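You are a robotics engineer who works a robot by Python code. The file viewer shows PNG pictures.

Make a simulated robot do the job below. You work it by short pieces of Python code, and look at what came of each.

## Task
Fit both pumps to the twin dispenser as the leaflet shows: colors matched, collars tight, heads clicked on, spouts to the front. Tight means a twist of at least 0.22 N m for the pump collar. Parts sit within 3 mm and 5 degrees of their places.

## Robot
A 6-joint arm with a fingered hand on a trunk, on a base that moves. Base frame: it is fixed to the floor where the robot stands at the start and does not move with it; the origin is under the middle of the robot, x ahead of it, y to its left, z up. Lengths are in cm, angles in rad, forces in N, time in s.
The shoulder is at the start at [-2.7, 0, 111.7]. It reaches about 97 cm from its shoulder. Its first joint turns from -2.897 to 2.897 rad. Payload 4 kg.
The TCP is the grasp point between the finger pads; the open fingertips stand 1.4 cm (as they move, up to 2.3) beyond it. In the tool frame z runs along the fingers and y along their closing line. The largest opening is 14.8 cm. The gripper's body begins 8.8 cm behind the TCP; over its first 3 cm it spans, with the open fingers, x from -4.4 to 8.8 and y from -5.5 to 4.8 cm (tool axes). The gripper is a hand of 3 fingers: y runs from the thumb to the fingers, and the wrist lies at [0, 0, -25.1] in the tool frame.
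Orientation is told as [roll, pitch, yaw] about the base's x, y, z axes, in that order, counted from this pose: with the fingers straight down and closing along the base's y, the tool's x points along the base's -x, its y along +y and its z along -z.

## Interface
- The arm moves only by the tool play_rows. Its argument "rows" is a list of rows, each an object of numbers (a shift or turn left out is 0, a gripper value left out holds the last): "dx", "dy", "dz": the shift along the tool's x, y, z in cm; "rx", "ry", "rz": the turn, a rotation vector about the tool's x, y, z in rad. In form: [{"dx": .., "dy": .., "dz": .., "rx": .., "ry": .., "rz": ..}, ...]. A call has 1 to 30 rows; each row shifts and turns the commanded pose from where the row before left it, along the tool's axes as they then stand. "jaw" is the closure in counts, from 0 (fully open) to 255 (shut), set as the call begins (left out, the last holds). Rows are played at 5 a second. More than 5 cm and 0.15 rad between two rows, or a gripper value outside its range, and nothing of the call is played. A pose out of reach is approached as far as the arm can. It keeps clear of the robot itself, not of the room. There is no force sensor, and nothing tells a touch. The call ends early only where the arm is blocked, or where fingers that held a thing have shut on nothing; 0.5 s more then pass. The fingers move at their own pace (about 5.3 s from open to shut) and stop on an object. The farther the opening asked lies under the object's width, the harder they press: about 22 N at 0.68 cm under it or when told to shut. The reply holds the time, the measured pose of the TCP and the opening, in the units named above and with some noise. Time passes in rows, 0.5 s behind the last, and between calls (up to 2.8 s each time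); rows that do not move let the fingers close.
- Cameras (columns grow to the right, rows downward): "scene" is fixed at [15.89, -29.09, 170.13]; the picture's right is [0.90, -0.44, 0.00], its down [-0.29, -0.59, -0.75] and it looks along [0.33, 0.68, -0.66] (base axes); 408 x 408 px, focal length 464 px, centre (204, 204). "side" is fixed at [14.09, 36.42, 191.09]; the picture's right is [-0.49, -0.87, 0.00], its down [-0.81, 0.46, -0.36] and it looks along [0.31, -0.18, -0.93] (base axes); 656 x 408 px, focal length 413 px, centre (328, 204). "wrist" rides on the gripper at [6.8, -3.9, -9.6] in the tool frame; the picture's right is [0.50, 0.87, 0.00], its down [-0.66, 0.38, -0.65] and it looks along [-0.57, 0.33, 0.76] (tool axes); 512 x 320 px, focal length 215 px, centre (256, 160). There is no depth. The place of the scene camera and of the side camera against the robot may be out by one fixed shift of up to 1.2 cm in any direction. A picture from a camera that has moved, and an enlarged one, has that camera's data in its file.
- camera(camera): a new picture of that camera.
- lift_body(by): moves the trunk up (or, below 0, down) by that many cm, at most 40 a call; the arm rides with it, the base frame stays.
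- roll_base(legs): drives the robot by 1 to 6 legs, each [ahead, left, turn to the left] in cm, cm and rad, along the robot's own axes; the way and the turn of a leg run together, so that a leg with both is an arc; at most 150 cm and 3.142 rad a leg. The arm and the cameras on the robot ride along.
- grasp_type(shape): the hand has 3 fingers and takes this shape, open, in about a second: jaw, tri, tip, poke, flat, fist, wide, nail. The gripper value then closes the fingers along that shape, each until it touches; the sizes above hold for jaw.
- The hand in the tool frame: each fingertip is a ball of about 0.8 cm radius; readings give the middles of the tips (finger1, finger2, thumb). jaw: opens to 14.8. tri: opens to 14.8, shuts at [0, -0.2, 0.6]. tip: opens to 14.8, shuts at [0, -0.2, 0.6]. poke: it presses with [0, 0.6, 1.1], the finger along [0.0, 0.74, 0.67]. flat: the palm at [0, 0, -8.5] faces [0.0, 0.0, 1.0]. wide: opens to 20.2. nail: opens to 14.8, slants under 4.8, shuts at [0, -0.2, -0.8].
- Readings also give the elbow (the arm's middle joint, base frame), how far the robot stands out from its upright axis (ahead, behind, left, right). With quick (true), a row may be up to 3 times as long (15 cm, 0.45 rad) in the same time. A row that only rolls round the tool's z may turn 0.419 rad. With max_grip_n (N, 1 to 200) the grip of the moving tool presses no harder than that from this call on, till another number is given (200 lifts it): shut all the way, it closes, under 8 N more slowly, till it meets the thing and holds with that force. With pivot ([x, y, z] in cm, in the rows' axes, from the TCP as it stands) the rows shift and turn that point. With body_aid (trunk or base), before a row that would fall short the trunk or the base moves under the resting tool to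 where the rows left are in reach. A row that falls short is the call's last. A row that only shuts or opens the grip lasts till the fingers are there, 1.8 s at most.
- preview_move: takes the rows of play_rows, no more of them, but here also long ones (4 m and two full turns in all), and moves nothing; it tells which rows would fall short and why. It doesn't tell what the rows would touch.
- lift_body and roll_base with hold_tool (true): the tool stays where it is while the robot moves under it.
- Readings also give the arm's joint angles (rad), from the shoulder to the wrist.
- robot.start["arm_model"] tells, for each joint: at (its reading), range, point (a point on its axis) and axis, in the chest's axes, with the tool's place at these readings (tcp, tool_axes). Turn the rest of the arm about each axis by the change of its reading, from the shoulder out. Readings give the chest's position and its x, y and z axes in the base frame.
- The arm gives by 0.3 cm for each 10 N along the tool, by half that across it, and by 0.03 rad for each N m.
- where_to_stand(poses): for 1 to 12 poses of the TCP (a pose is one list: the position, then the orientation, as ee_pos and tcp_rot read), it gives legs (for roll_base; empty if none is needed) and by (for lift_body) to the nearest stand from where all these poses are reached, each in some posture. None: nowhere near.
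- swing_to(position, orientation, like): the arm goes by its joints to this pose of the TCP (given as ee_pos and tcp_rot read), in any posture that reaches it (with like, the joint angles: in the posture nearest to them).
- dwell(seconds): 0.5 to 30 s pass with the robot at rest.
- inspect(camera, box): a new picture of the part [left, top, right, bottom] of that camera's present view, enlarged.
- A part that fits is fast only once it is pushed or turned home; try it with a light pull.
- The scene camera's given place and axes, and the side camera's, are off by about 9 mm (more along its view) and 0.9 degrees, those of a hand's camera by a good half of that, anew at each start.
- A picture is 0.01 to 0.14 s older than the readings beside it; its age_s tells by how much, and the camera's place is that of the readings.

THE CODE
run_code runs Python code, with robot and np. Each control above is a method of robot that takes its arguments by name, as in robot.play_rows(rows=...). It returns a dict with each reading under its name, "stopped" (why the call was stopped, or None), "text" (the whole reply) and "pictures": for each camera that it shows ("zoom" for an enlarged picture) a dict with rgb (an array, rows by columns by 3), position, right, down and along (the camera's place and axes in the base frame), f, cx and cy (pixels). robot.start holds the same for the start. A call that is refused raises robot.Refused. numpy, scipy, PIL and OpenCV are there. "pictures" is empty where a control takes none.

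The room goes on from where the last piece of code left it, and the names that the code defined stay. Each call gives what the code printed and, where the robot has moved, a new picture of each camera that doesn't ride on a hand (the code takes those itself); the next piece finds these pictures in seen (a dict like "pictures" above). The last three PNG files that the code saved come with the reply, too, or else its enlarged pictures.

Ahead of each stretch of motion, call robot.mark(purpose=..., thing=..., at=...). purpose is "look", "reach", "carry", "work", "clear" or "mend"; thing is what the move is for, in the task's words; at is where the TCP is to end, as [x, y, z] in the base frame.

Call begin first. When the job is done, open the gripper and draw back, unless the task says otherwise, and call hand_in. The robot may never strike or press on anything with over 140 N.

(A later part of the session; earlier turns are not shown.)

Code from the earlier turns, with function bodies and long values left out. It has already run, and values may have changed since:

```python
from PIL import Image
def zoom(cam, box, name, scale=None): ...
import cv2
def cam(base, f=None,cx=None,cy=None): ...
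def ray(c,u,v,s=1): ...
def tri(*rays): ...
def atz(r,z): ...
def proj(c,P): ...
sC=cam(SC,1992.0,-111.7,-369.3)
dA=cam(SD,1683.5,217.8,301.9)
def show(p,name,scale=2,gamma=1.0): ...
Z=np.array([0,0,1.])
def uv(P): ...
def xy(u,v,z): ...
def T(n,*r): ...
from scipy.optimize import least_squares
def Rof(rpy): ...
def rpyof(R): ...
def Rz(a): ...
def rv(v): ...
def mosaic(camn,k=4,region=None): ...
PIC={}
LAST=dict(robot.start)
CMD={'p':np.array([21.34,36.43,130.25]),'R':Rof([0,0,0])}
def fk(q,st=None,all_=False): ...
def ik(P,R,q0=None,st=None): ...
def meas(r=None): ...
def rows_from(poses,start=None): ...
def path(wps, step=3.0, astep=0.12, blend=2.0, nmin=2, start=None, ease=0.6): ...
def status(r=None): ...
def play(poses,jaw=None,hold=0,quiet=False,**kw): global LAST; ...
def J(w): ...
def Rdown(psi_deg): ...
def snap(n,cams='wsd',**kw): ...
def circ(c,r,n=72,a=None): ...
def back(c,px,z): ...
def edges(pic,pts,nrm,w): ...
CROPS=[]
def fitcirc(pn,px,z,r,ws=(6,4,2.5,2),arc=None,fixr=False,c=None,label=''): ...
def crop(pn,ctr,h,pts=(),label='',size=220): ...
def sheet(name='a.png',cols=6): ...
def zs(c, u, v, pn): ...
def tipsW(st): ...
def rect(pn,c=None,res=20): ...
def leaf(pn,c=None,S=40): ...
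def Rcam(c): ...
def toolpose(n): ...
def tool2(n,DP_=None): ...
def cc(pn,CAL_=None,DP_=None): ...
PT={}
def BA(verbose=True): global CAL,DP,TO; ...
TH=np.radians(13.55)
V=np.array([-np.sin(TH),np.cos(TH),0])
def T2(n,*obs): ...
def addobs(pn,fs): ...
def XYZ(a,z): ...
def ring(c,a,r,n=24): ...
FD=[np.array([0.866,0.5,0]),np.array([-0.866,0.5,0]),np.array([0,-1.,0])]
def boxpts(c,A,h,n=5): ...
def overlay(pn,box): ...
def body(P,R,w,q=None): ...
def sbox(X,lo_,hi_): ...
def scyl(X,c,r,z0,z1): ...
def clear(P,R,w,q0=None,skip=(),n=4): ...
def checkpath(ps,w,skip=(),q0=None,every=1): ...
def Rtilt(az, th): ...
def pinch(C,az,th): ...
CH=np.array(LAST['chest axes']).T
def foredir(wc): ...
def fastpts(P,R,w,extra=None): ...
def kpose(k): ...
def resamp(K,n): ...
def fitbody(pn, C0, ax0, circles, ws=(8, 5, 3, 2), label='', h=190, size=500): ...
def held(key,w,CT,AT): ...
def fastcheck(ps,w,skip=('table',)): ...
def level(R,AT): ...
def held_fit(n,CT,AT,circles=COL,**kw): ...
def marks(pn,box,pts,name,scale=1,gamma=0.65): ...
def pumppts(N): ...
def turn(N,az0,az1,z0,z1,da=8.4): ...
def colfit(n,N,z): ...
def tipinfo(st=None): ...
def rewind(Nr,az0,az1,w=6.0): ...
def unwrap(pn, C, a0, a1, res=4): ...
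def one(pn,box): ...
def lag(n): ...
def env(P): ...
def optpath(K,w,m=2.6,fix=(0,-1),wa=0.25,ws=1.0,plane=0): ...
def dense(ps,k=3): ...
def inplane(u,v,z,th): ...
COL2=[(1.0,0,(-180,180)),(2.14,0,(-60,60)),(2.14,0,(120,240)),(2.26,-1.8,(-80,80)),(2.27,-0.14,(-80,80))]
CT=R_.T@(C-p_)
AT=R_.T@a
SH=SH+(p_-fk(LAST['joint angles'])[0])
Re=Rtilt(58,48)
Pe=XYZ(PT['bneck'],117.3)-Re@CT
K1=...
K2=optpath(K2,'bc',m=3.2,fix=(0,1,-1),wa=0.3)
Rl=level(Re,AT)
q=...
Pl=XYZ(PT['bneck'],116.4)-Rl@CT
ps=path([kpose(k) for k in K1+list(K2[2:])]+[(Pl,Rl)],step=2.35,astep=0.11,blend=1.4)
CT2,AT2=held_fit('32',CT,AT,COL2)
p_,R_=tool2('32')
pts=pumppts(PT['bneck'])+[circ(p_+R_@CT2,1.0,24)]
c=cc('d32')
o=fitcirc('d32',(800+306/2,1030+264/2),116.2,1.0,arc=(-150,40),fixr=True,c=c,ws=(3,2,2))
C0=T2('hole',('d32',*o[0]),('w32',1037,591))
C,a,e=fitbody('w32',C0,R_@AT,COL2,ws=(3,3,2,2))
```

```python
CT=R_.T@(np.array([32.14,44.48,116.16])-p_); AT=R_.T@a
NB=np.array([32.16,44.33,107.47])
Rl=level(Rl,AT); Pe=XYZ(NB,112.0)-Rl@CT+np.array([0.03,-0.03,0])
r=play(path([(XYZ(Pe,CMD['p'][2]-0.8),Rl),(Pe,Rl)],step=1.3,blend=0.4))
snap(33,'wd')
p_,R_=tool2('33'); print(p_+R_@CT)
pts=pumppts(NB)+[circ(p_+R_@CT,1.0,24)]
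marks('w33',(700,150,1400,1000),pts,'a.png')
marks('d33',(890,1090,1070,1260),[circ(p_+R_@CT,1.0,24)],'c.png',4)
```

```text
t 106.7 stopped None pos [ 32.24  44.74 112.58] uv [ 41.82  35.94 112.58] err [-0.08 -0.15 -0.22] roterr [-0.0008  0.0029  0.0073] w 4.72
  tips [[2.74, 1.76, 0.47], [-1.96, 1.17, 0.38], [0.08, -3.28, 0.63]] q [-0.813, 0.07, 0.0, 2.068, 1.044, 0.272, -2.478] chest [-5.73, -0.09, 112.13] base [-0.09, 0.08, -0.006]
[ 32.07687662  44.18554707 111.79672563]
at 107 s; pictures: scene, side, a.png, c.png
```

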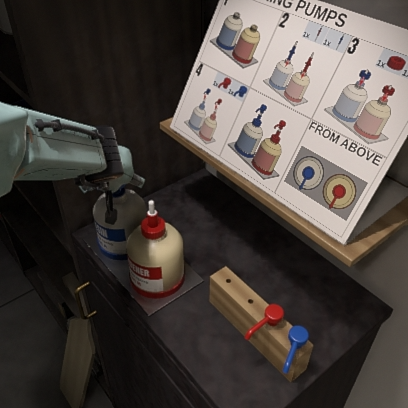

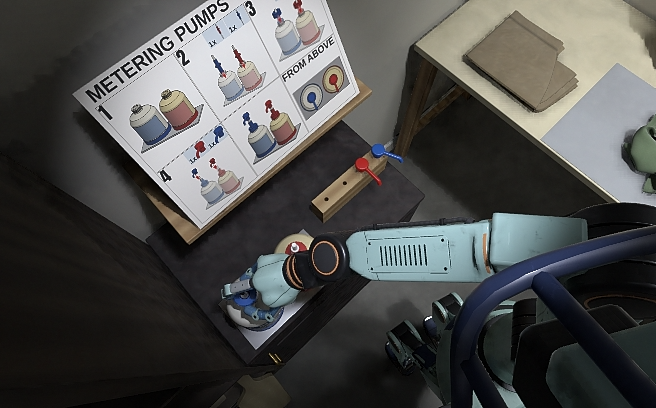

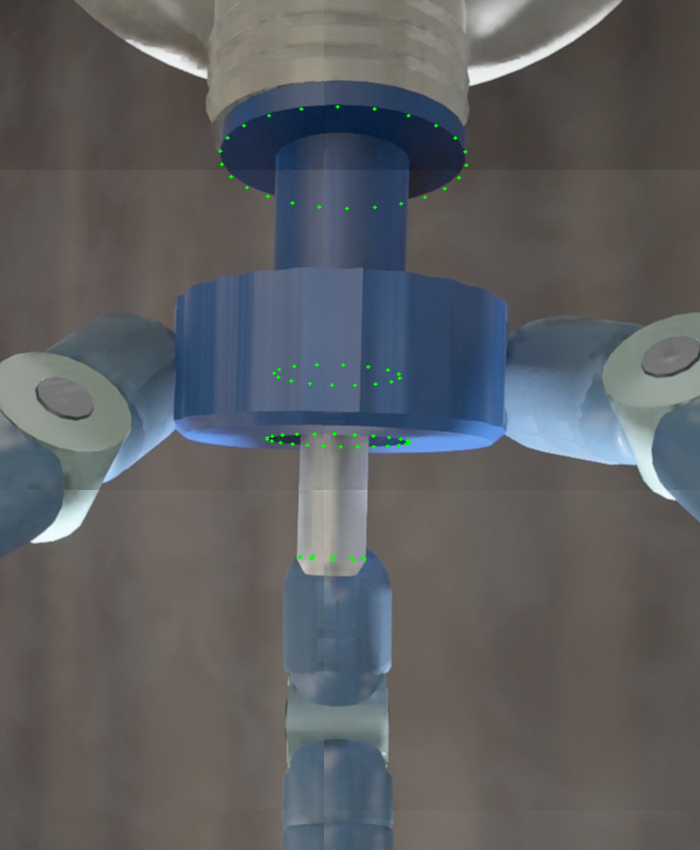

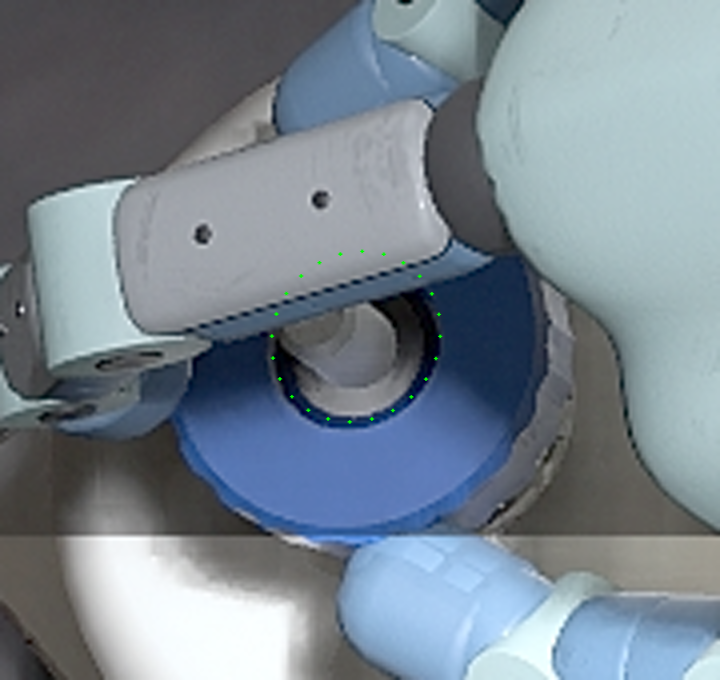

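```python
Pe=XYZ(NB,108.95)-Rl@CT+np.array([0.06,0.03,0])
ps=path([(XYZ(Pe,CMD['p'][2]-0.3),Rl),(Pe,Rl)],step=0.7,blend=0.2); print(ik(*ps[-1])[0].round(2),fastcheck(ps[-1:],4.6,skip=('bpump','bbottle')))
r=play(ps)
snap(34,'ws')
p_,R_=tool2('34'); print(p_+R_@CT)
marks('w34',(700,200,1400,1100),[circ(p_+R_@CT,1.0,24)],'a.png')
for az in range(150,-110,-15): 
    P,R=XYZ(NB,108.5),Rtilt(az,0); print(az,ik(P,R,[-0.95,0.45,0,1.4,-0.12,1.2,-1.35-np.radians(az-60)])[0][6].round(2),fastcheck([(P,R)],7.0,skip=('bpump','bbottle')),end='; ')
```

```text
[-0.81  0.12  0.    2.1   1.35  0.24 -2.79] [(3.6, 'rpump', 0)]
t 108.2 stopped None pos [ 32.26  44.86 109.86] uv [ 41.87  36.05 109.86] err [-0.09 -0.09  0.11] roterr [-0.0008  0.0029  0.0073] w 4.72
  tips [[2.83, 1.61, 0.48], [-1.96, 1.17, 0.38], [0.08, -3.37, 0.58]] q [-0.805, 0.12, 0.0, 2.1, 1.332, 0.25, -2.782] chest [-5.73, -0.1, 112.13] base [-0.09, 0.08, -0.006]
[ 32.1985669   44.27176507 108.99261658]
150 -2.91 [(3.0, 'shelf', 0)]; 135 -2.65 [(4.3, 'rbottle', 0)]; 120 -2.39 [(4.1, 'tall', 0)]; 105 -2.13 [(3.5, 'tall', 0)]; 90 -1.86 [(3.3, 'tall', 0)]; 75 -1.6 [(3.5, 'tall', 0)]; 60 -1.34 [(4.1, 'tall', 0)]; 45 -1.08 [(4.3, 'rbottle', 0)]; 30 -0.82 [(4.2, 'rbottle', 0)]; 15 -0.56 [(4.3, 'rbottle', 0)]; 0 -0.29 [(4.1, 'tall', 0)]; -15 -0.03 [(3.5, 'tall', 0)]; -30 0.23 [(3.3, 'tall', 0)]; -45 0.49 [(2.2, 'tall', 0)]; -60 0.75 [(0.8, 'tall', 0)]; -75 1.02 [(0.1, 'tall', 0)]; -90 1.28 [(0.0, 'tall', 0)]; -105 1.54 [(0.1, 'tall', 0)];
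at 108 s; pictures: scene, side, a.png
```

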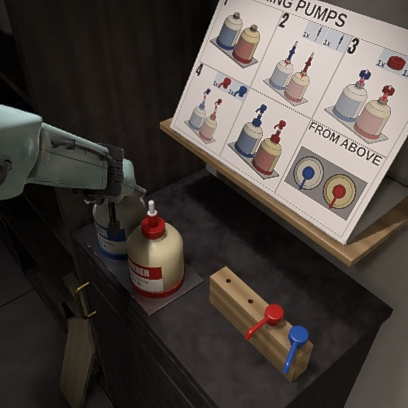

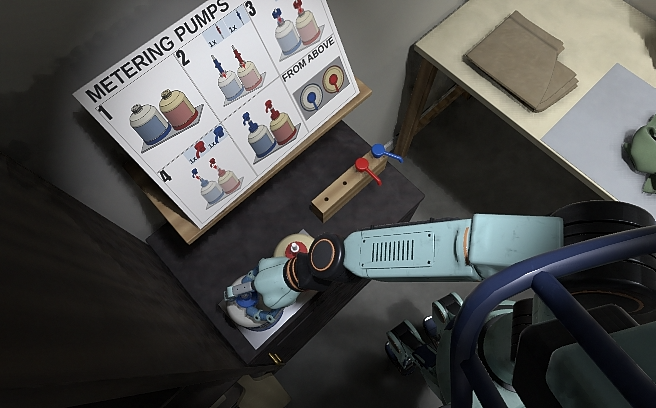

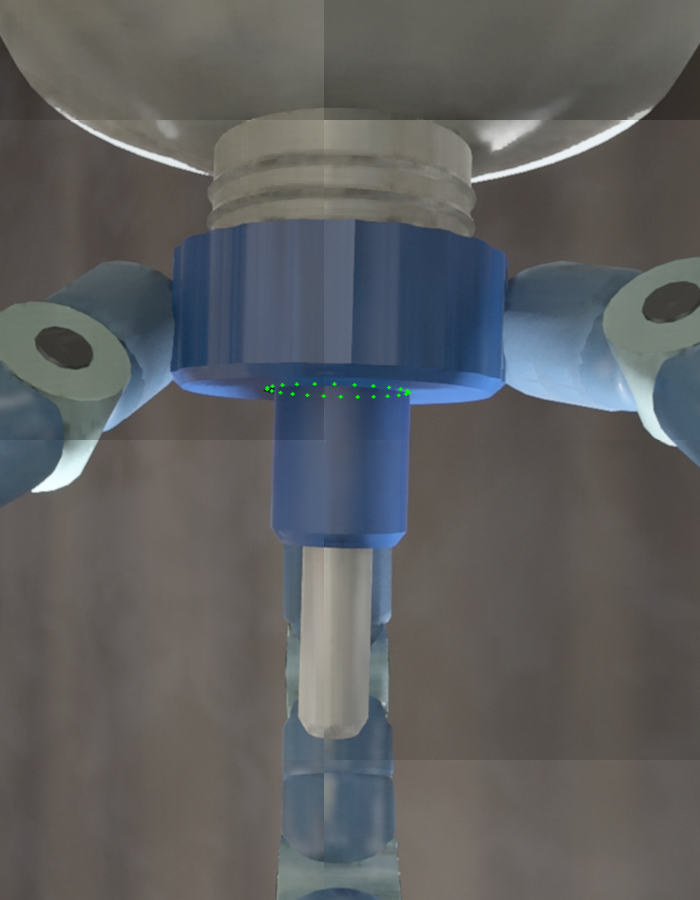

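```python
N=PT['bneck'].copy(); Pc=XYZ(N,108.85)
ps=path([(XYZ(N+0.75*(CMD['p']-N),109.8),Rtilt(62,34)),(XYZ(N+0.3*(CMD['p']-N),109.5),Rtilt(88,16)),(XYZ(N,109.0),Rtilt(132,0)),(Pc,Rtilt(151,0))],step=2,astep=0.14,blend=2.5)
q=checkpath(ps,7.0,every=2)
pv=robot.preview_move(rows=rows_from(ps))['text']; print(pv[:60]); assert 'every row' in pv
assert min(fastcheck(dense(ps),7.0))[0]>=0.7
robot.mark(purpose='reach',thing='blue collar',at=Pc.round(1).tolist())
r=play([(CMD['p']+0.15*Z,CMD['R'])],jaw=J(7.0),hold=1)
r=play(ps)
snap(35,'ws'); colfit(35,N,109.08); sheet('a.png')
marks('s35',(250,500,750,950),[],'b.png',1.5)
```

```text
0 [ 42.   36.1 109.8] [-0.81  0.13  2.05  0.98  0.27 -2.43] [(1.0, 'f0', 'bpump'), (1.1, 'f2', 'bpump')]
2 [ 41.9  36.  109.8] [-0.83  0.19  1.87  0.38  0.53 -1.92] [(1.1, 'f0', 'bpump'), (1.3, 'f2', 'bpump')]
4 [ 41.8  35.8 109.6] [-0.83  0.27  1.69  0.23  0.79 -1.96] [(1.2, 'f0', 'bpump'), (1.5, 'f2', 'bpump')]
6 [ 41.8  35.7 109.5] [-0.86  0.34  1.54  0.13  1.   -2.08] [(1.4, 'f0', 'bpump'), (1.6, 'f2', 'bpump')]
8 [ 41.7  35.7 109.3] [-0.89  0.39  1.46  0.05  1.11 -2.25] [(1.5, 'f0', 'bpump'), (1.7, 'f2', 'bpump')]
10 [ 41.7  35.6 109.2] [-0.92  0.43  1.4  -0.04  1.19 -2.43] [(1.6, 'f0', 'bpump'), (1.7, 'f2', 'bpump')]
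12 [ 41.7  35.6 109. ] [-0.95  0.46  1.36 -0.11  1.24 -2.64] [(1.6, 'f1', 'bpump'), (1.7, 'f0', 'bpump')]
14 [ 41.7  35.6 108.9] [-0.95  0.46  1.36 -0.12  1.24 -2.87] [(1.6, 'f1', 'bpump'), (1.7, 'f0', 'bpump')]
15 [ 41.7  35.6 108.8] [-0.95  0.46  1.36 -0.12  1.24 -2.93] [(1.6, 'f1', 'bpump'), (1.6, 'f2', 'bpump')]
every row is in reach
fingertips at the last pose, as now be
t 109.0 stopped None pos [ 32.21  44.91 109.8 ] uv [ 41.84  36.11 109.8 ] err [-0.14 -0.04 -0.1 ] roterr [-0.0009  0.0017  0.0086] w 6.3
  tips [[3.39, 1.97, 0.62], [-2.74, 1.56, 0.42], [0.09, -4.08, 0.56]] q [-0.805, 0.119, 0.0, 2.098, 1.316, 0.25, -2.766] chest [-5.74, -0.09, 112.13] base [-0.09, 0.08, -0.006]
t 112.7 stopped None pos [ 32.24  44.3  108.77] uv [ 41.72  35.51 108.77] err [ 0.05 -0.03 -0.08] roterr [-0.0021  0.0021  0.0027] w 7.08
  tips [[3.78, 2.24, 0.67], [-3.72, 2.16, 0.63], [-0.02, -4.24, 0.43]] q [-0.955, 0.456, 0.0, 1.37, -0.12, 1.239, -2.932] chest [-5.74, -0.08, 112.13] base [-0.09, 0.08, -0.006]
35 collar [ 32.35  44.41 109.05] [0.001 0.003 1.   ] 0.47 tcp [ 32.16  44.32 108.78] tool [ 0.07 -0.2  -0.27]
at 113 s; pictures: scene, side, a.png, b.png
```

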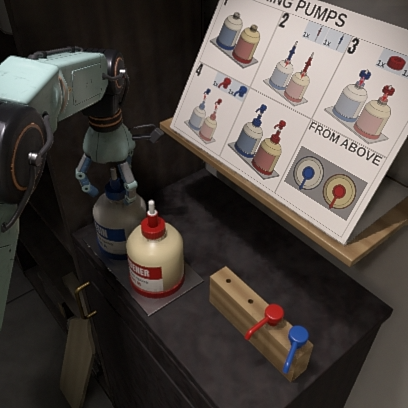

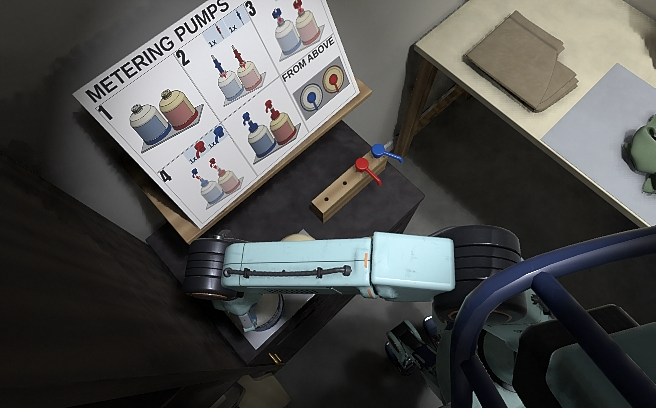

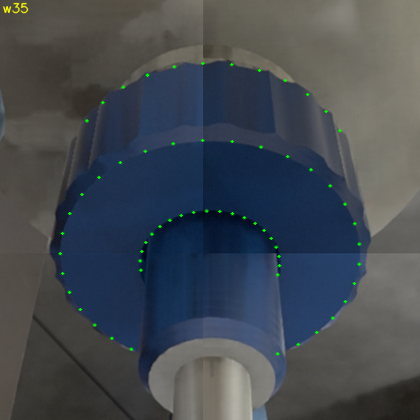

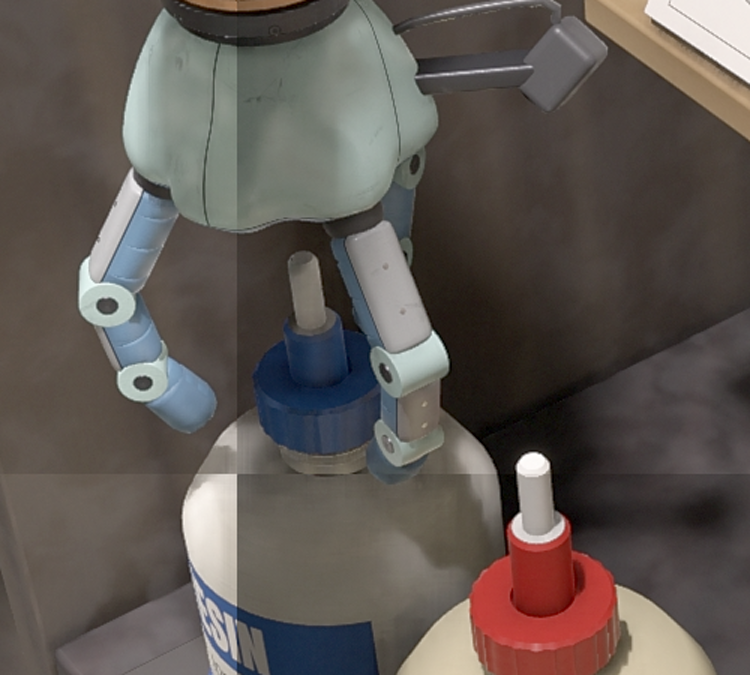

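```python
Nb=N+np.array([0.04,0.02,0])
robot.mark(purpose='work',thing='blue collar',at=XYZ(N,107.9).round(1).tolist())
r=play([],jaw=255,hold=1,max_grip_n=12); tipinfo()
r=play(turn(Nb,151,-48,108.62,108.40)); tipinfo()
snap(36,'wsd'); colfit(35,N,109.05); colfit(36,N,108.85); sheet('a.png'); lag(36)
marks('s36',(100,450,750,950),[],'b.png',1.3,0.55)
marks('d36',(600,900,1250,1500),[],'c.png',1.2,0.55)
```

```text
t 114.5 stopped None pos [ 32.27  44.29 108.75] uv [ 41.75  35.5  108.75] err [ 0.08 -0.04 -0.1 ] roterr [-0.0021  0.0021 -0.0003] w 4.25
  tips [[2.26, 1.44, 0.59], [-2.47, 1.36, 0.49], [-0.05, -2.91, 0.46]] q [-0.955, 0.456, 0.0, 1.37, -0.12, 1.237, -2.929] chest [-5.72, -0.09, 112.13] base [-0.09, 0.08, -0.006]
  r [2.68 2.82 2.91] side [ 0.12  0.06 -0.05] z [0.59 0.49 0.46]
t 119.7 stopped None pos [ 32.27  44.41 108.33] uv [ 41.78  35.61 108.33] err [ 0.04  0.06 -0.07] roterr [ 0.0017 -0.0058  0.0059] w 4.35
  tips [[2.32, 1.37, 0.51], [-2.4, 1.55, 0.56], [0.0, -2.81, 0.45]] q [-0.956, 0.457, 0.0, 1.377, -0.127, 1.223, 0.545] chest [-5.56, -0.08, 112.06] base [-0.09, 0.08, -0.006]
  r [2.69 2.85 2.81] side [ 0.03 -0.14  0.  ] z [0.51 0.56 0.45]
35 collar [ 32.35  44.41 109.05] [0.001 0.003 1.   ] 0.48 tcp [ 32.16  44.32 108.78] tool [ 0.07 -0.2  -0.27]
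36 collar [ 32.2   44.4  108.86] [ 0.002 -0.003  1.   ] 0.27 tcp [ 32.29  44.38 108.46] tool [ 0.05 -0.07 -0.39]
36 cam [ 0.0014 -0.0063  0.0036] read [ 0.0017 -0.0058  0.0059] dq [-0.0041  0.0005  0.     -0.0029 -0.0053 -0.0024  0.0023]
at 120 s; pictures: scene, side, a.png, b.png, c.png
```

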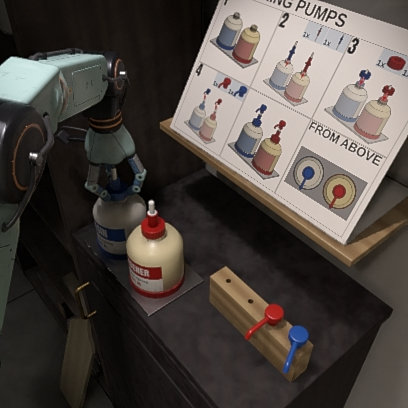

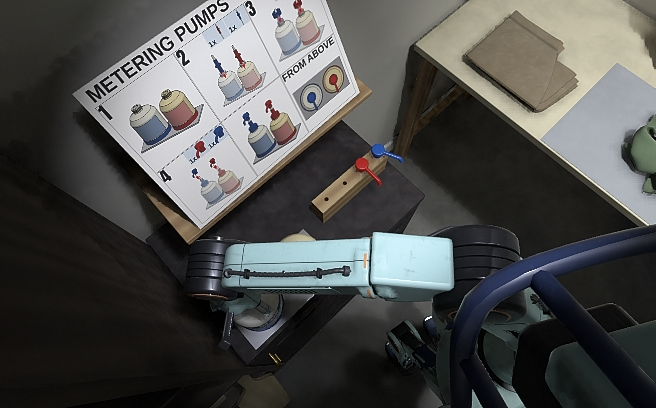

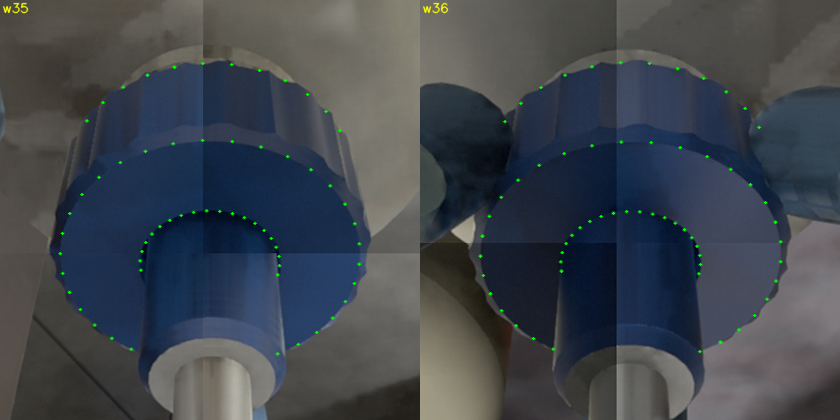

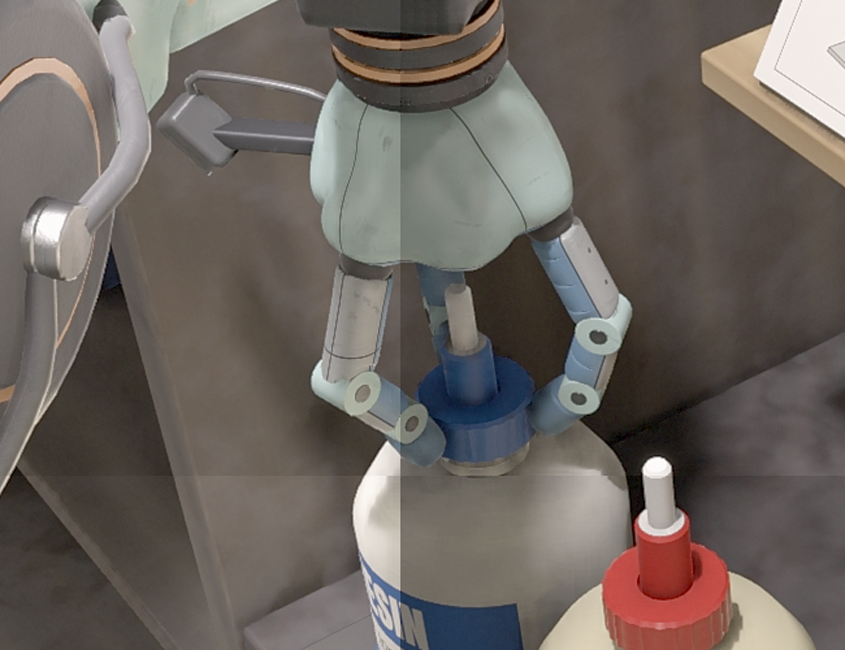

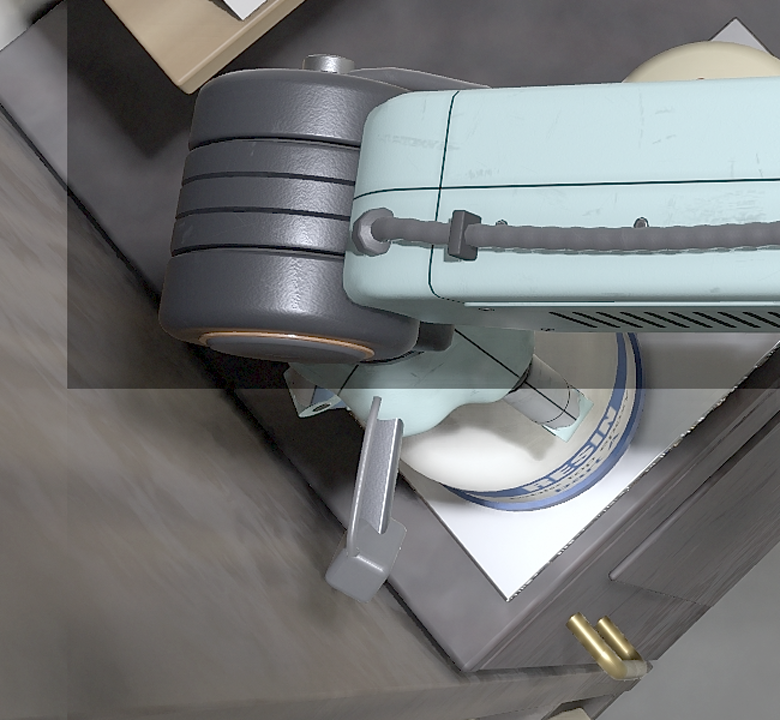

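```python
r=rewind(Nb,-48,152)
r=play([],jaw=255,hold=1,max_grip_n=12,quiet=True)
r=play(turn(Nb,152,-53,108.38,108.18,da=8.55)); tipinfo()
snap(37,'w'); colfit(37,N,108.63); lag(37)
assert not r['stopped'] and abs(np.array(LAST['fingertips'][1])@np.cross(Z,FD[1]))<0.4
r=rewind(Nb,-53,152)
r=play([],jaw=255,hold=1,max_grip_n=12,quiet=True)
r=play(turn(Nb,152,-53,108.18,107.96,da=8.55)); tipinfo()
snap(38,'ws'); colfit(38,N,108.4); lag(38); sheet('a.png')
```

```text
t 123.1 stopped None pos [ 32.13  44.39 108.2 ] uv [ 41.64  35.63 108.2 ] err [-0.1   0.04 -0.2 ] roterr [0.0007 0.0007 0.0032] w 6.01
  tips [[3.31, 1.94, 0.63], [-3.3, 1.92, 0.59], [0.02, -3.71, 0.64]] q [-0.953, 0.461, 0.0, 1.379, -0.12, 1.223, -2.95] chest [-5.74, 0.0, 111.95] base [-0.09, 0.08, -0.006]
t 129.9 stopped None pos [ 32.2   44.44 108.01] uv [ 41.72  35.66 108.01] err [-0.03  0.09 -0.17] roterr [0.0009 0.0004 0.0001] w 4.02
  tips [[2.43, 1.54, 0.59], [-2.4, 1.31, 0.5], [0.04, -2.7, 0.66]] q [-0.955, 0.463, 0.0, 1.384, -0.124, 1.215, 0.635] chest [-5.72, -0.01, 111.95] base [-0.09, 0.08, -0.006]
  r [2.87 2.73 2.7 ] side [0.12 0.07 0.04] z [0.59 0.5  0.66]
37 collar [ 32.24  44.46 108.67] [ 0.004 -0.005  1.   ] 0.27 tcp [ 32.26  44.39 108.01] tool [ 0.07  0.01 -0.66]
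37 cam [ 0.0009 -0.0027 -0.0016] read [0.0009 0.0004 0.0001] dq [-0.0035  0.0049  0.      0.0002 -0.0021 -0.0049  0.0048]
t 133.3 stopped None pos [ 32.2   44.34 108.03] uv [ 41.69  35.56 108.03] err [-0.03 -0.01 -0.15] roterr [-0.0015  0.0042  0.0102] w 6.01
  tips [[3.33, 1.81, 0.55], [-3.33, 1.93, 0.65], [0.0, -3.84, 0.58]] q [-0.951, 0.463, 0.0, 1.381, -0.119, 1.222, -2.96] chest [-5.75, 0.0, 111.95] base [-0.09, 0.08, -0.006]
t 140.2 stopped None pos [ 32.14  44.39 107.8 ] uv [ 41.65  35.62 107.8 ] err [-0.09  0.04 -0.16] roterr [ 0.0004 -0.0009  0.0031] w 4.0
  tips [[2.44, 1.34, 0.61], [-2.46, 1.52, 0.46], [-0.02, -2.73, 0.56]] q [-0.953, 0.463, 0.0, 1.388, -0.124, 1.211, 0.632] chest [-5.72, 0.04, 111.95] base [-0.09, 0.08, -0.006]
  r [2.78 2.89 2.73] side [-0.06 -0.09 -0.02] z [0.61 0.46 0.56]
38 collar [ 32.19  44.43 108.43] [ 0.005 -0.006  1.   ] 0.34 tcp [ 32.22  44.4  107.79] tool [ 0.04 -0.01 -0.64]
38 cam [ 0.0004 -0.0014  0.003 ] read [ 0.0004 -0.0009  0.0031] dq [-0.002   0.0034  0.      0.0002 -0.0018 -0.0035  0.0016]
at 140 s; pictures: scene, side, a.png
```

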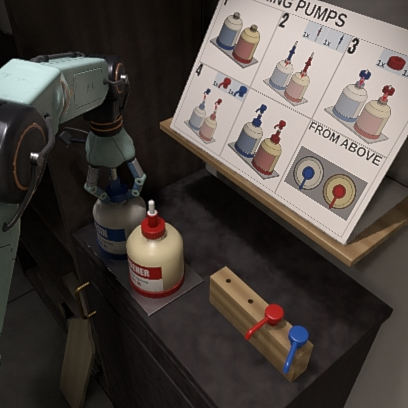

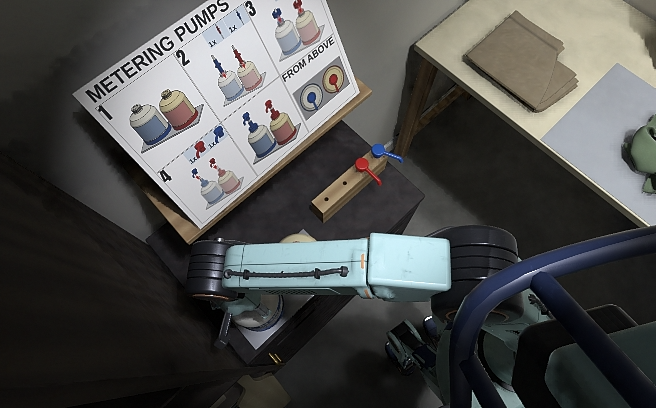

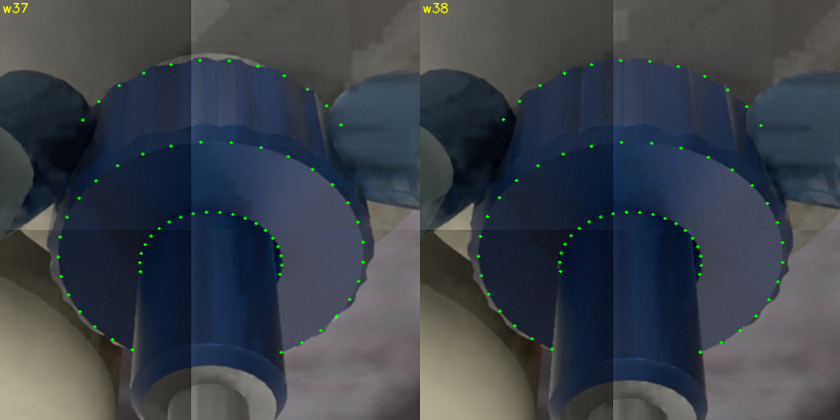

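```python
r=rewind(Nb,-53,152)
r=play([],jaw=255,hold=1,max_grip_n=12,quiet=True)
r=play(turn(Nb,152,-26,107.98,107.82,da=8.5)); tipinfo()
snap(39,'ws'); one('w39b',[180,100,340,200]); C1=colfit('39b',N,108.25); lag(39); sheet('a.png')
```

```text
t 143.6 stopped None pos [ 32.14  44.25 107.79] uv [ 41.61  35.49 107.79] err [-0.09 -0.1  -0.17] roterr [0.0006 0.0035 0.0142] w 5.94
  tips [[3.22, 1.91, 0.58], [-3.31, 1.94, 0.57], [0.09, -3.82, 0.6]] q [-0.953, 0.463, 0.0, 1.388, -0.12, 1.213, -2.958] chest [-5.75, 0.0, 111.95] base [-0.09, 0.08, -0.006]
t 149.9 stopped None pos [ 31.96  44.53 107.54] uv [ 41.5   35.8  107.54] err [-0.27  0.18 -0.28] roterr [0.0014 0.0001 0.0179] w 3.91
  tips [[2.2, 0.73, 0.45], [-2.03, 2.22, 0.5], [0.02, -2.65, 0.51]] q [-0.956, 0.463, 0.0, 1.395, -0.122, 1.203, 0.148] chest [-5.67, 0.13, 112.01] base [-0.09, 0.09, -0.006]
  r [2.27 2.87 2.65] side [-0.47 -0.91  0.02] z [0.45 0.5  0.51]
39b collar [ 32.2   44.41 108.27] [ 0.003 -0.008  1.   ] 0.25 tcp [ 31.95  44.57 107.55] tool [-0.3   0.04 -0.71]
39 cam [ 0.0023 -0.0016  0.0191] read [0.0014 0.0001 0.0179] dq [-0.0053  0.0025  0.      0.0046  0.0003 -0.0079 -0.0113]
at 150 s; pictures: scene, side, a.png
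```

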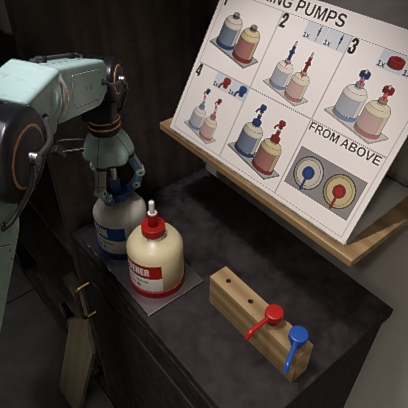

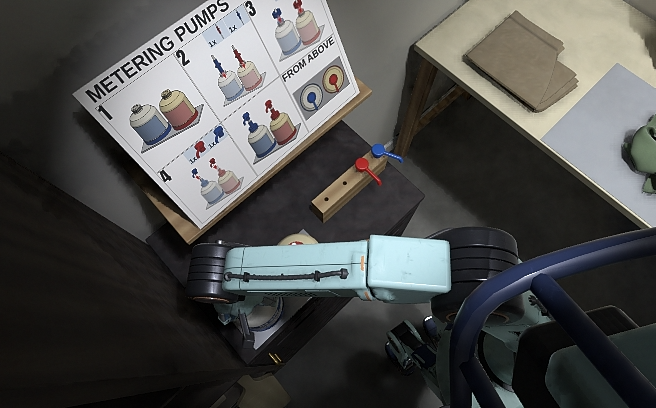

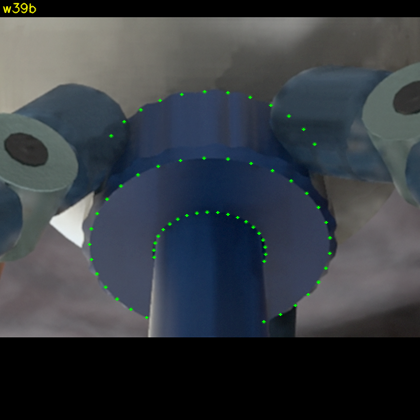

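```python
r=play(turn(Nb,-26,-36,107.82,107.82,da=5)); tipinfo()
snap(40,'ws'); one('w40b',[180,100,340,200]); C2=colfit('40b',N,108.25); lag(40); CROPS.clear()
show(np.vstack([unwrap('w39b',C1,90,210,8),unwrap('w40b',C2,90,210,8),unwrap('s39',XYZ(N,108.25),210,330,8),unwrap('s40',XYZ(N,108.25),210,330,8)]),'b.png',1.3)
# heads from the stored pictures
H={}
for f,obs in [('rhead',[('s0',zs(sC,380,187,'s0')),('d0',zs(dA,712,273,'d0'))]),('bhead',[('s0',zs(sC,590,377,'s0')),('d0',zs(dA,845,157,'d0'))])]:
    H[f]=T2(f,*[(pn,*q) for pn,q in obs])
one('s40h',[240,295,325,380]); one('d40h',[330,130,440,200])
pts=[circ(H[f],1.5,20) for f in H]+[circ(H[f]-1.5*Z,1.6,20) for f in H]+[circ(XYZ(H[f],100.45),1.0,14) for f in H]
marks('s40h',(0,0,408,408),pts,'a.png',2); marks('w27',(0,600,450,1000),pts,'c.png',2)
```

```text
t 150.6 stopped None pos [ 31.96  44.56 107.53] uv [ 41.51  35.83 107.53] err [-0.27  0.21 -0.29] roterr [ 0.0039 -0.0033  0.0224] w 3.88
  tips [[2.38, 0.52, 0.42], [-1.83, 2.41, 0.54], [0.05, -2.61, 0.51]] q [-0.956, 0.463, 0.0, 1.396, -0.122, 1.199, 0.318] chest [-5.68, 0.11, 112.01] base [-0.09, 0.08, -0.006]
  r [2.32 2.79 2.61] side [-0.74 -1.17  0.05] z [0.42 0.54 0.51]
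40b collar [ 32.17  44.38 108.3 ] [ 0.   -0.01  1.  ] 0.33 tcp [ 31.92  44.56 107.57] tool [-0.3   0.09 -0.73]
40 cam [ 0.0049 -0.0017  0.0227] read [ 0.0039 -0.0033  0.0224] dq [-0.0053  0.0025  0.      0.0057  0.0003 -0.0119 -0.0159]
rhead [ 47.58   7.88 103.32] uv [ 48.1   -3.49 103.32] [0.04, 0.04]
bhead [ 48.86   2.53 103.31] uv [ 48.09  -8.99 103.31] [0.03, 0.03]
at 151 s; pictures: scene, side, b.png, a.png, c.png
```

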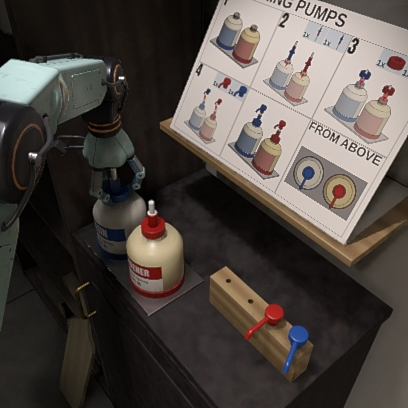

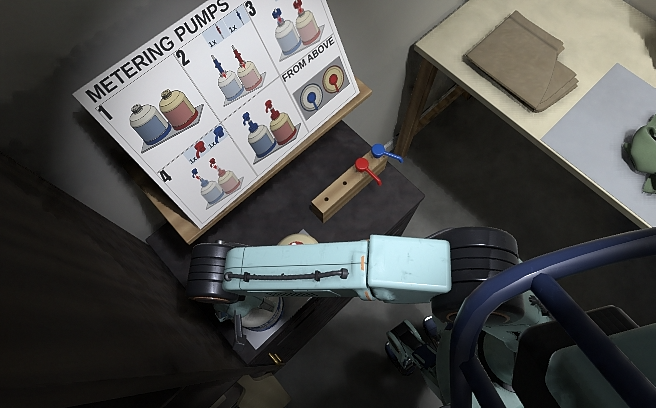

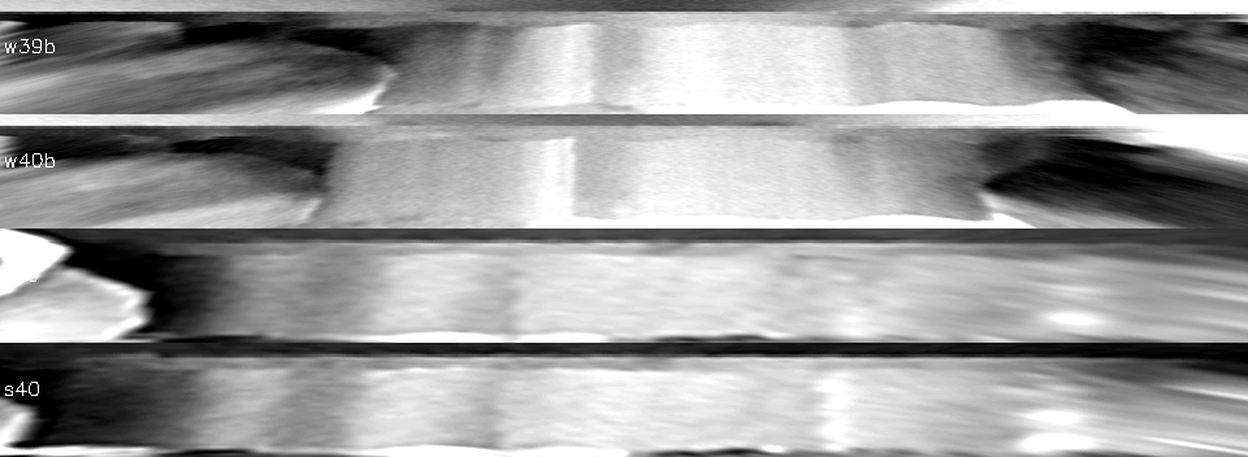

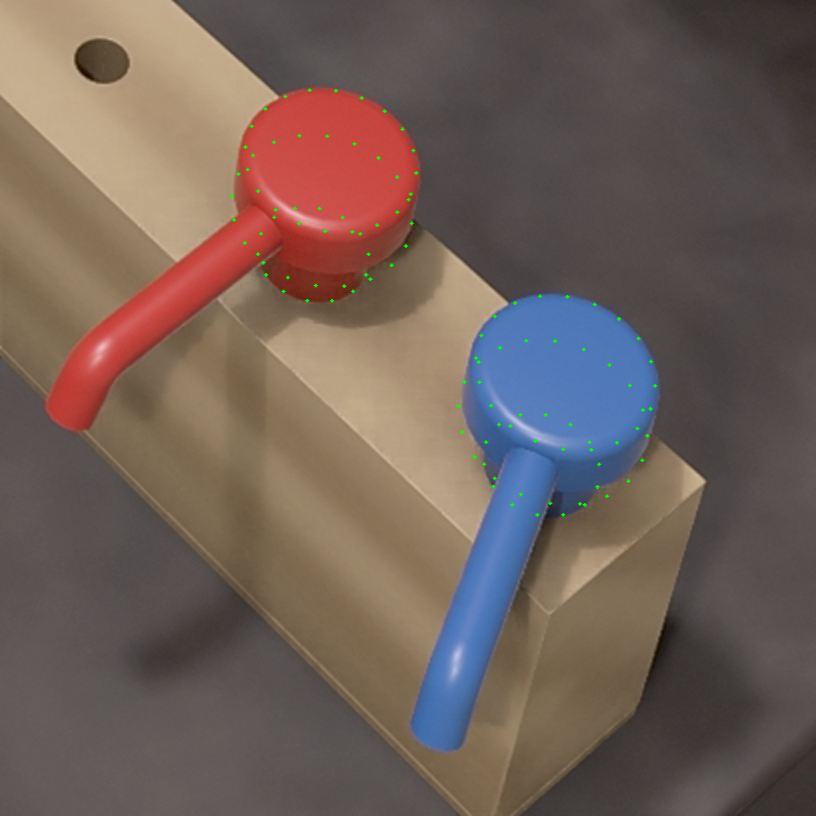

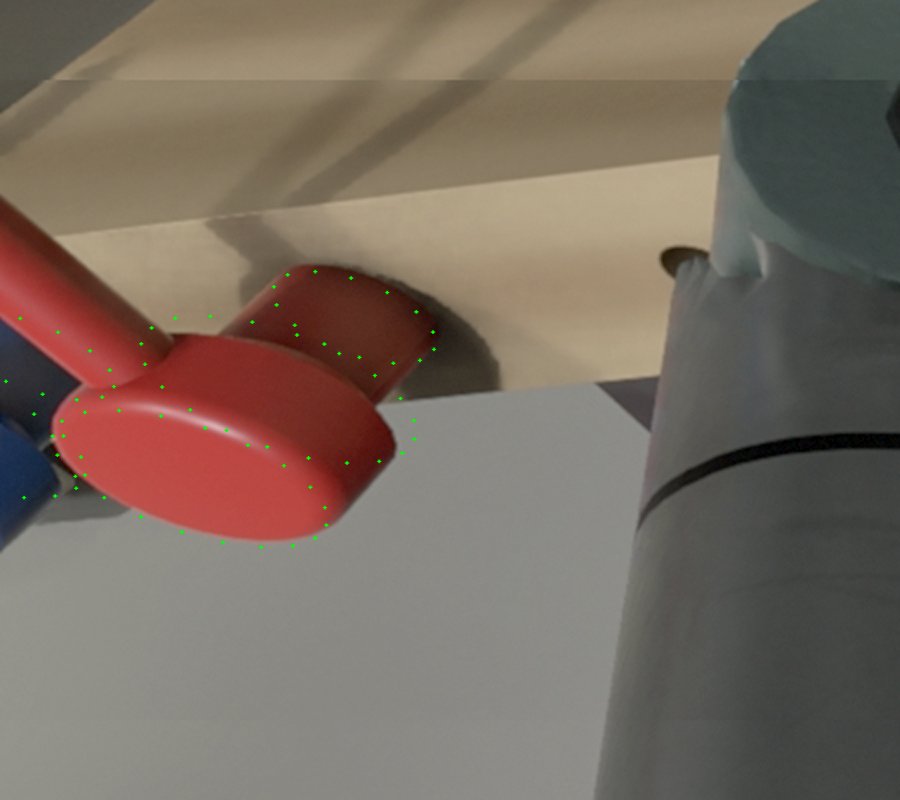

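```python
# leaflet top view, rectified by its plate corners
q=robot.inspect(camera='scene',box=[275,110,395,230])['pictures']['zoom']
Hm=cv2.getPerspectiveTransform(np.float32([[183,244],[631,495],[486,752],[62,483]])/2-0.5,np.float32([[40,40],[846,40],[846,454],[40,454]]))
Image.fromarray(cv2.warpPerspective(q['rgb'],Hm,(886,494),flags=cv2.INTER_CUBIC)).save('a.png')
def spout(pn,C,az0,ws=(7,4,2.5),a=Z,dz=-0.58,rng=(1.9,4.3)):
    # heading of the spout from its two outline edges
    c=cc(pn); x=np.array([np.radians(az0),0,0.45]); S=np.linspace(*rng,22)
    def pts(x):
        d=np.array([np.cos(TH+x[0]),np.sin(TH+x[0]),0]); d=d-a*(d@a); A=C+a*dz+np.outer(S,d)+x[1]*np.cross(a,d); n=np.cross(d,A[0]-c['position']); n/=np.linalg.norm(n)
        return proj(c,np.vstack([A+n*x[2],A-n*x[2]]))
    for w in ws:
        Q=pts(x); tg=Q[21]-Q[0]; tg/=np.linalg.norm(tg); n=np.tile([tg[1],-tg[0]],(44,1)); E,g=edges(PIC[pn],Q,n,w)
        s=least_squares(lambda y:np.r_[((pts(y)-E)*n).sum(1),y[1]*10],x,loss='cauchy',f_scale=max(.6,w/4)); x=s.x
    Q=pts(x); crop(pn,Q.mean(0),np.ptp(Q,axis=0).max()*1.6,Q[::2],'spout',size=330); return round(np.degrees(x[0]),1),x[1:].round(2),round(float(np.median(np.abs(s.fun))),2)
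for f,px in [('rhead',(100,362)),('bhead',(450,665))]:
    b=back(cc('s40h'),np.array(px)/2,102.72)[0]; d=uv(b-H[f]); az0=np.degrees(np.arctan2(d[1],d[0]))%360
    print(f,az0,np.hypot(d[0],d[1]),spout('s40h',H[f],az0),spout('d40h',H[f],az0))
sheet('b.png',4)
```

```text
rhead 181.31111816412445 5.681487481285161 (np.float64(180.6), array([-0.02,  0.43]), 0.19) (np.float64(178.8), array([0.04, 0.43]), 0.05)
bhead 203.62358618316685 5.664715350306668 (np.float64(205.0), array([0.  , 0.45]), 0.11) (np.float64(203.6), array([0.04, 0.45]), 0.14)
at 151 s; pictures: a.png, b.png
```

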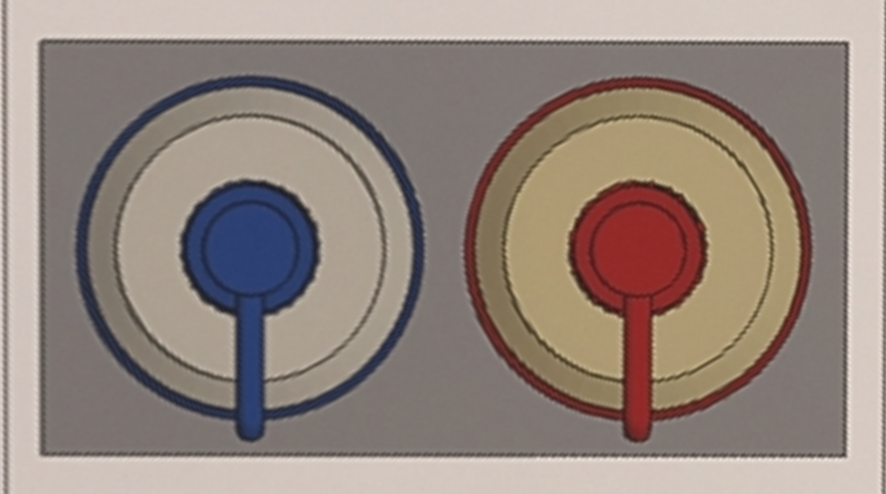

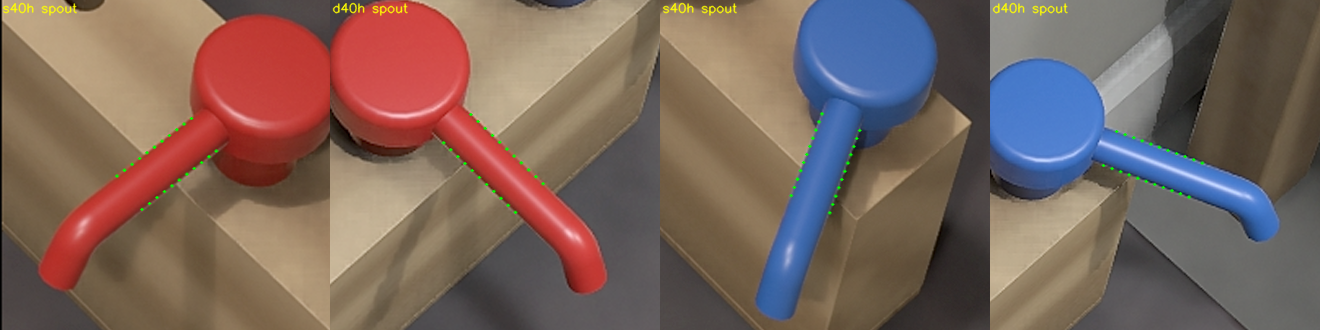

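```python
Hb=H['bhead']; Rb=Rtilt(38,0)
ps=path([(XYZ(N,111),Rtilt(-30,0)),(XYZ(N,117.4),Rtilt(-20,0)),(xy(42.3,20,118),Rtilt(0,0)),(xy(46.0,-6,109.5),Rtilt(36,0)),(XYZ(Hb,106.8),Rb),(XYZ(Hb,105.3),Rb)],step=2.8,astep=0.12,blend=1.6)
o=fastcheck(ps,5.0,skip=('heads',)); print(o)
pv=robot.preview_move(rows=rows_from(ps))['text']; assert 'every row' in pv and min(o[2:])[0]>=1.0
robot.mark(purpose='clear',thing='blue collar',at=XYZ(N,117.4).round(1).tolist())
r=play([],jaw=J(6.4),hold=1); snap(41,'w'); lag(41)
robot.mark(purpose='reach',thing='blue head',at=XYZ(Hb,103.2).round(1).tolist())
r=play(ps)
snap(42)
HEAD=[(1.55,-1.25,(-95,-25)),(1.55,-1.25,(10,95)),(1.5,-0.12,(110,250)),(0.97,-2.85,(15,80))]
def headpts(C,a=Z): return [ring(C-0.12*a,a,1.5,20),ring(C-1.25*a,a,1.55,20),ring(C-2.85*a,a,0.97,14)]
marks('w42',(600,0,1500,850),headpts(Hb)+headpts(H['rhead']),'a.png')
marks('s42',(330,600,1400,1560),[],'b.png',0.9)
```

```text
[(0.7, 'bpump', 0), (1.5, 'bpump', 1), (2.0, 'bpump', 2), (2.6, 'bpump', 3), (2.5, 'bpump', 4), (2.8, 'bpump', 5), (3.7, 'rpump', 6), (2.8, 'rpump', 7), (3.6, 'rpump', 8), (2.8, 'rpump', 9), (2.8, 'rpump', 10), (4.2, 'rpump', 11), (4.2, 'shelf', 12), (3.9, 'shelf', 13), (3.6, 'shelf', 14), (3.4, 'shelf', 15), (3.3, 'shelf', 16), (3.3, 'shelf', 17), (3.4, 'shelf', 18), (3.1, 'shelf', 19), (2.1, 'shelf', 20), (1.3, 'shelf', 21), (1.4, 'shelf', 22)]
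t 152.0 stopped None pos [ 32.02  44.45 107.54] uv [ 41.54  35.71 107.54] err [-0.21  0.1  -0.28] roterr [ 0.0026 -0.0018  0.0024] w 6.43
  tips [[3.49, 1.99, 0.53], [-3.44, 2.14, 0.58], [-0.01, -4.01, 0.63]] q [-0.955, 0.461, 0.0, 1.398, -0.124, 1.199, 0.337] chest [-5.72, -0.07, 112.11] base [-0.09, 0.08, -0.006]
41 cam [ 0.0049 -0.0025  0.0023] read [ 0.0026 -0.0018  0.0024] dq [-0.0043  0.0005  0.      0.0077 -0.0017 -0.0119  0.0031]
t 157.1 stopped None pos [ 48.99   2.4  104.95] uv [ 48.19  -9.14 104.95] err [ 0.13 -0.13 -0.35] roterr [-0.0007  0.0019  0.0069] w 6.39
  tips [[3.49, 1.99, 0.53], [-3.37, 1.92, 0.6], [-0.01, -4.01, 0.63]] q [-0.052, 0.311, 0.0, 1.632, -0.01, 1.059, -1.894] chest [-5.73, -0.07, 112.11] base [-0.09, 0.08, -0.006]
at 157 s; pictures: scene, side, a.png, b.png
```

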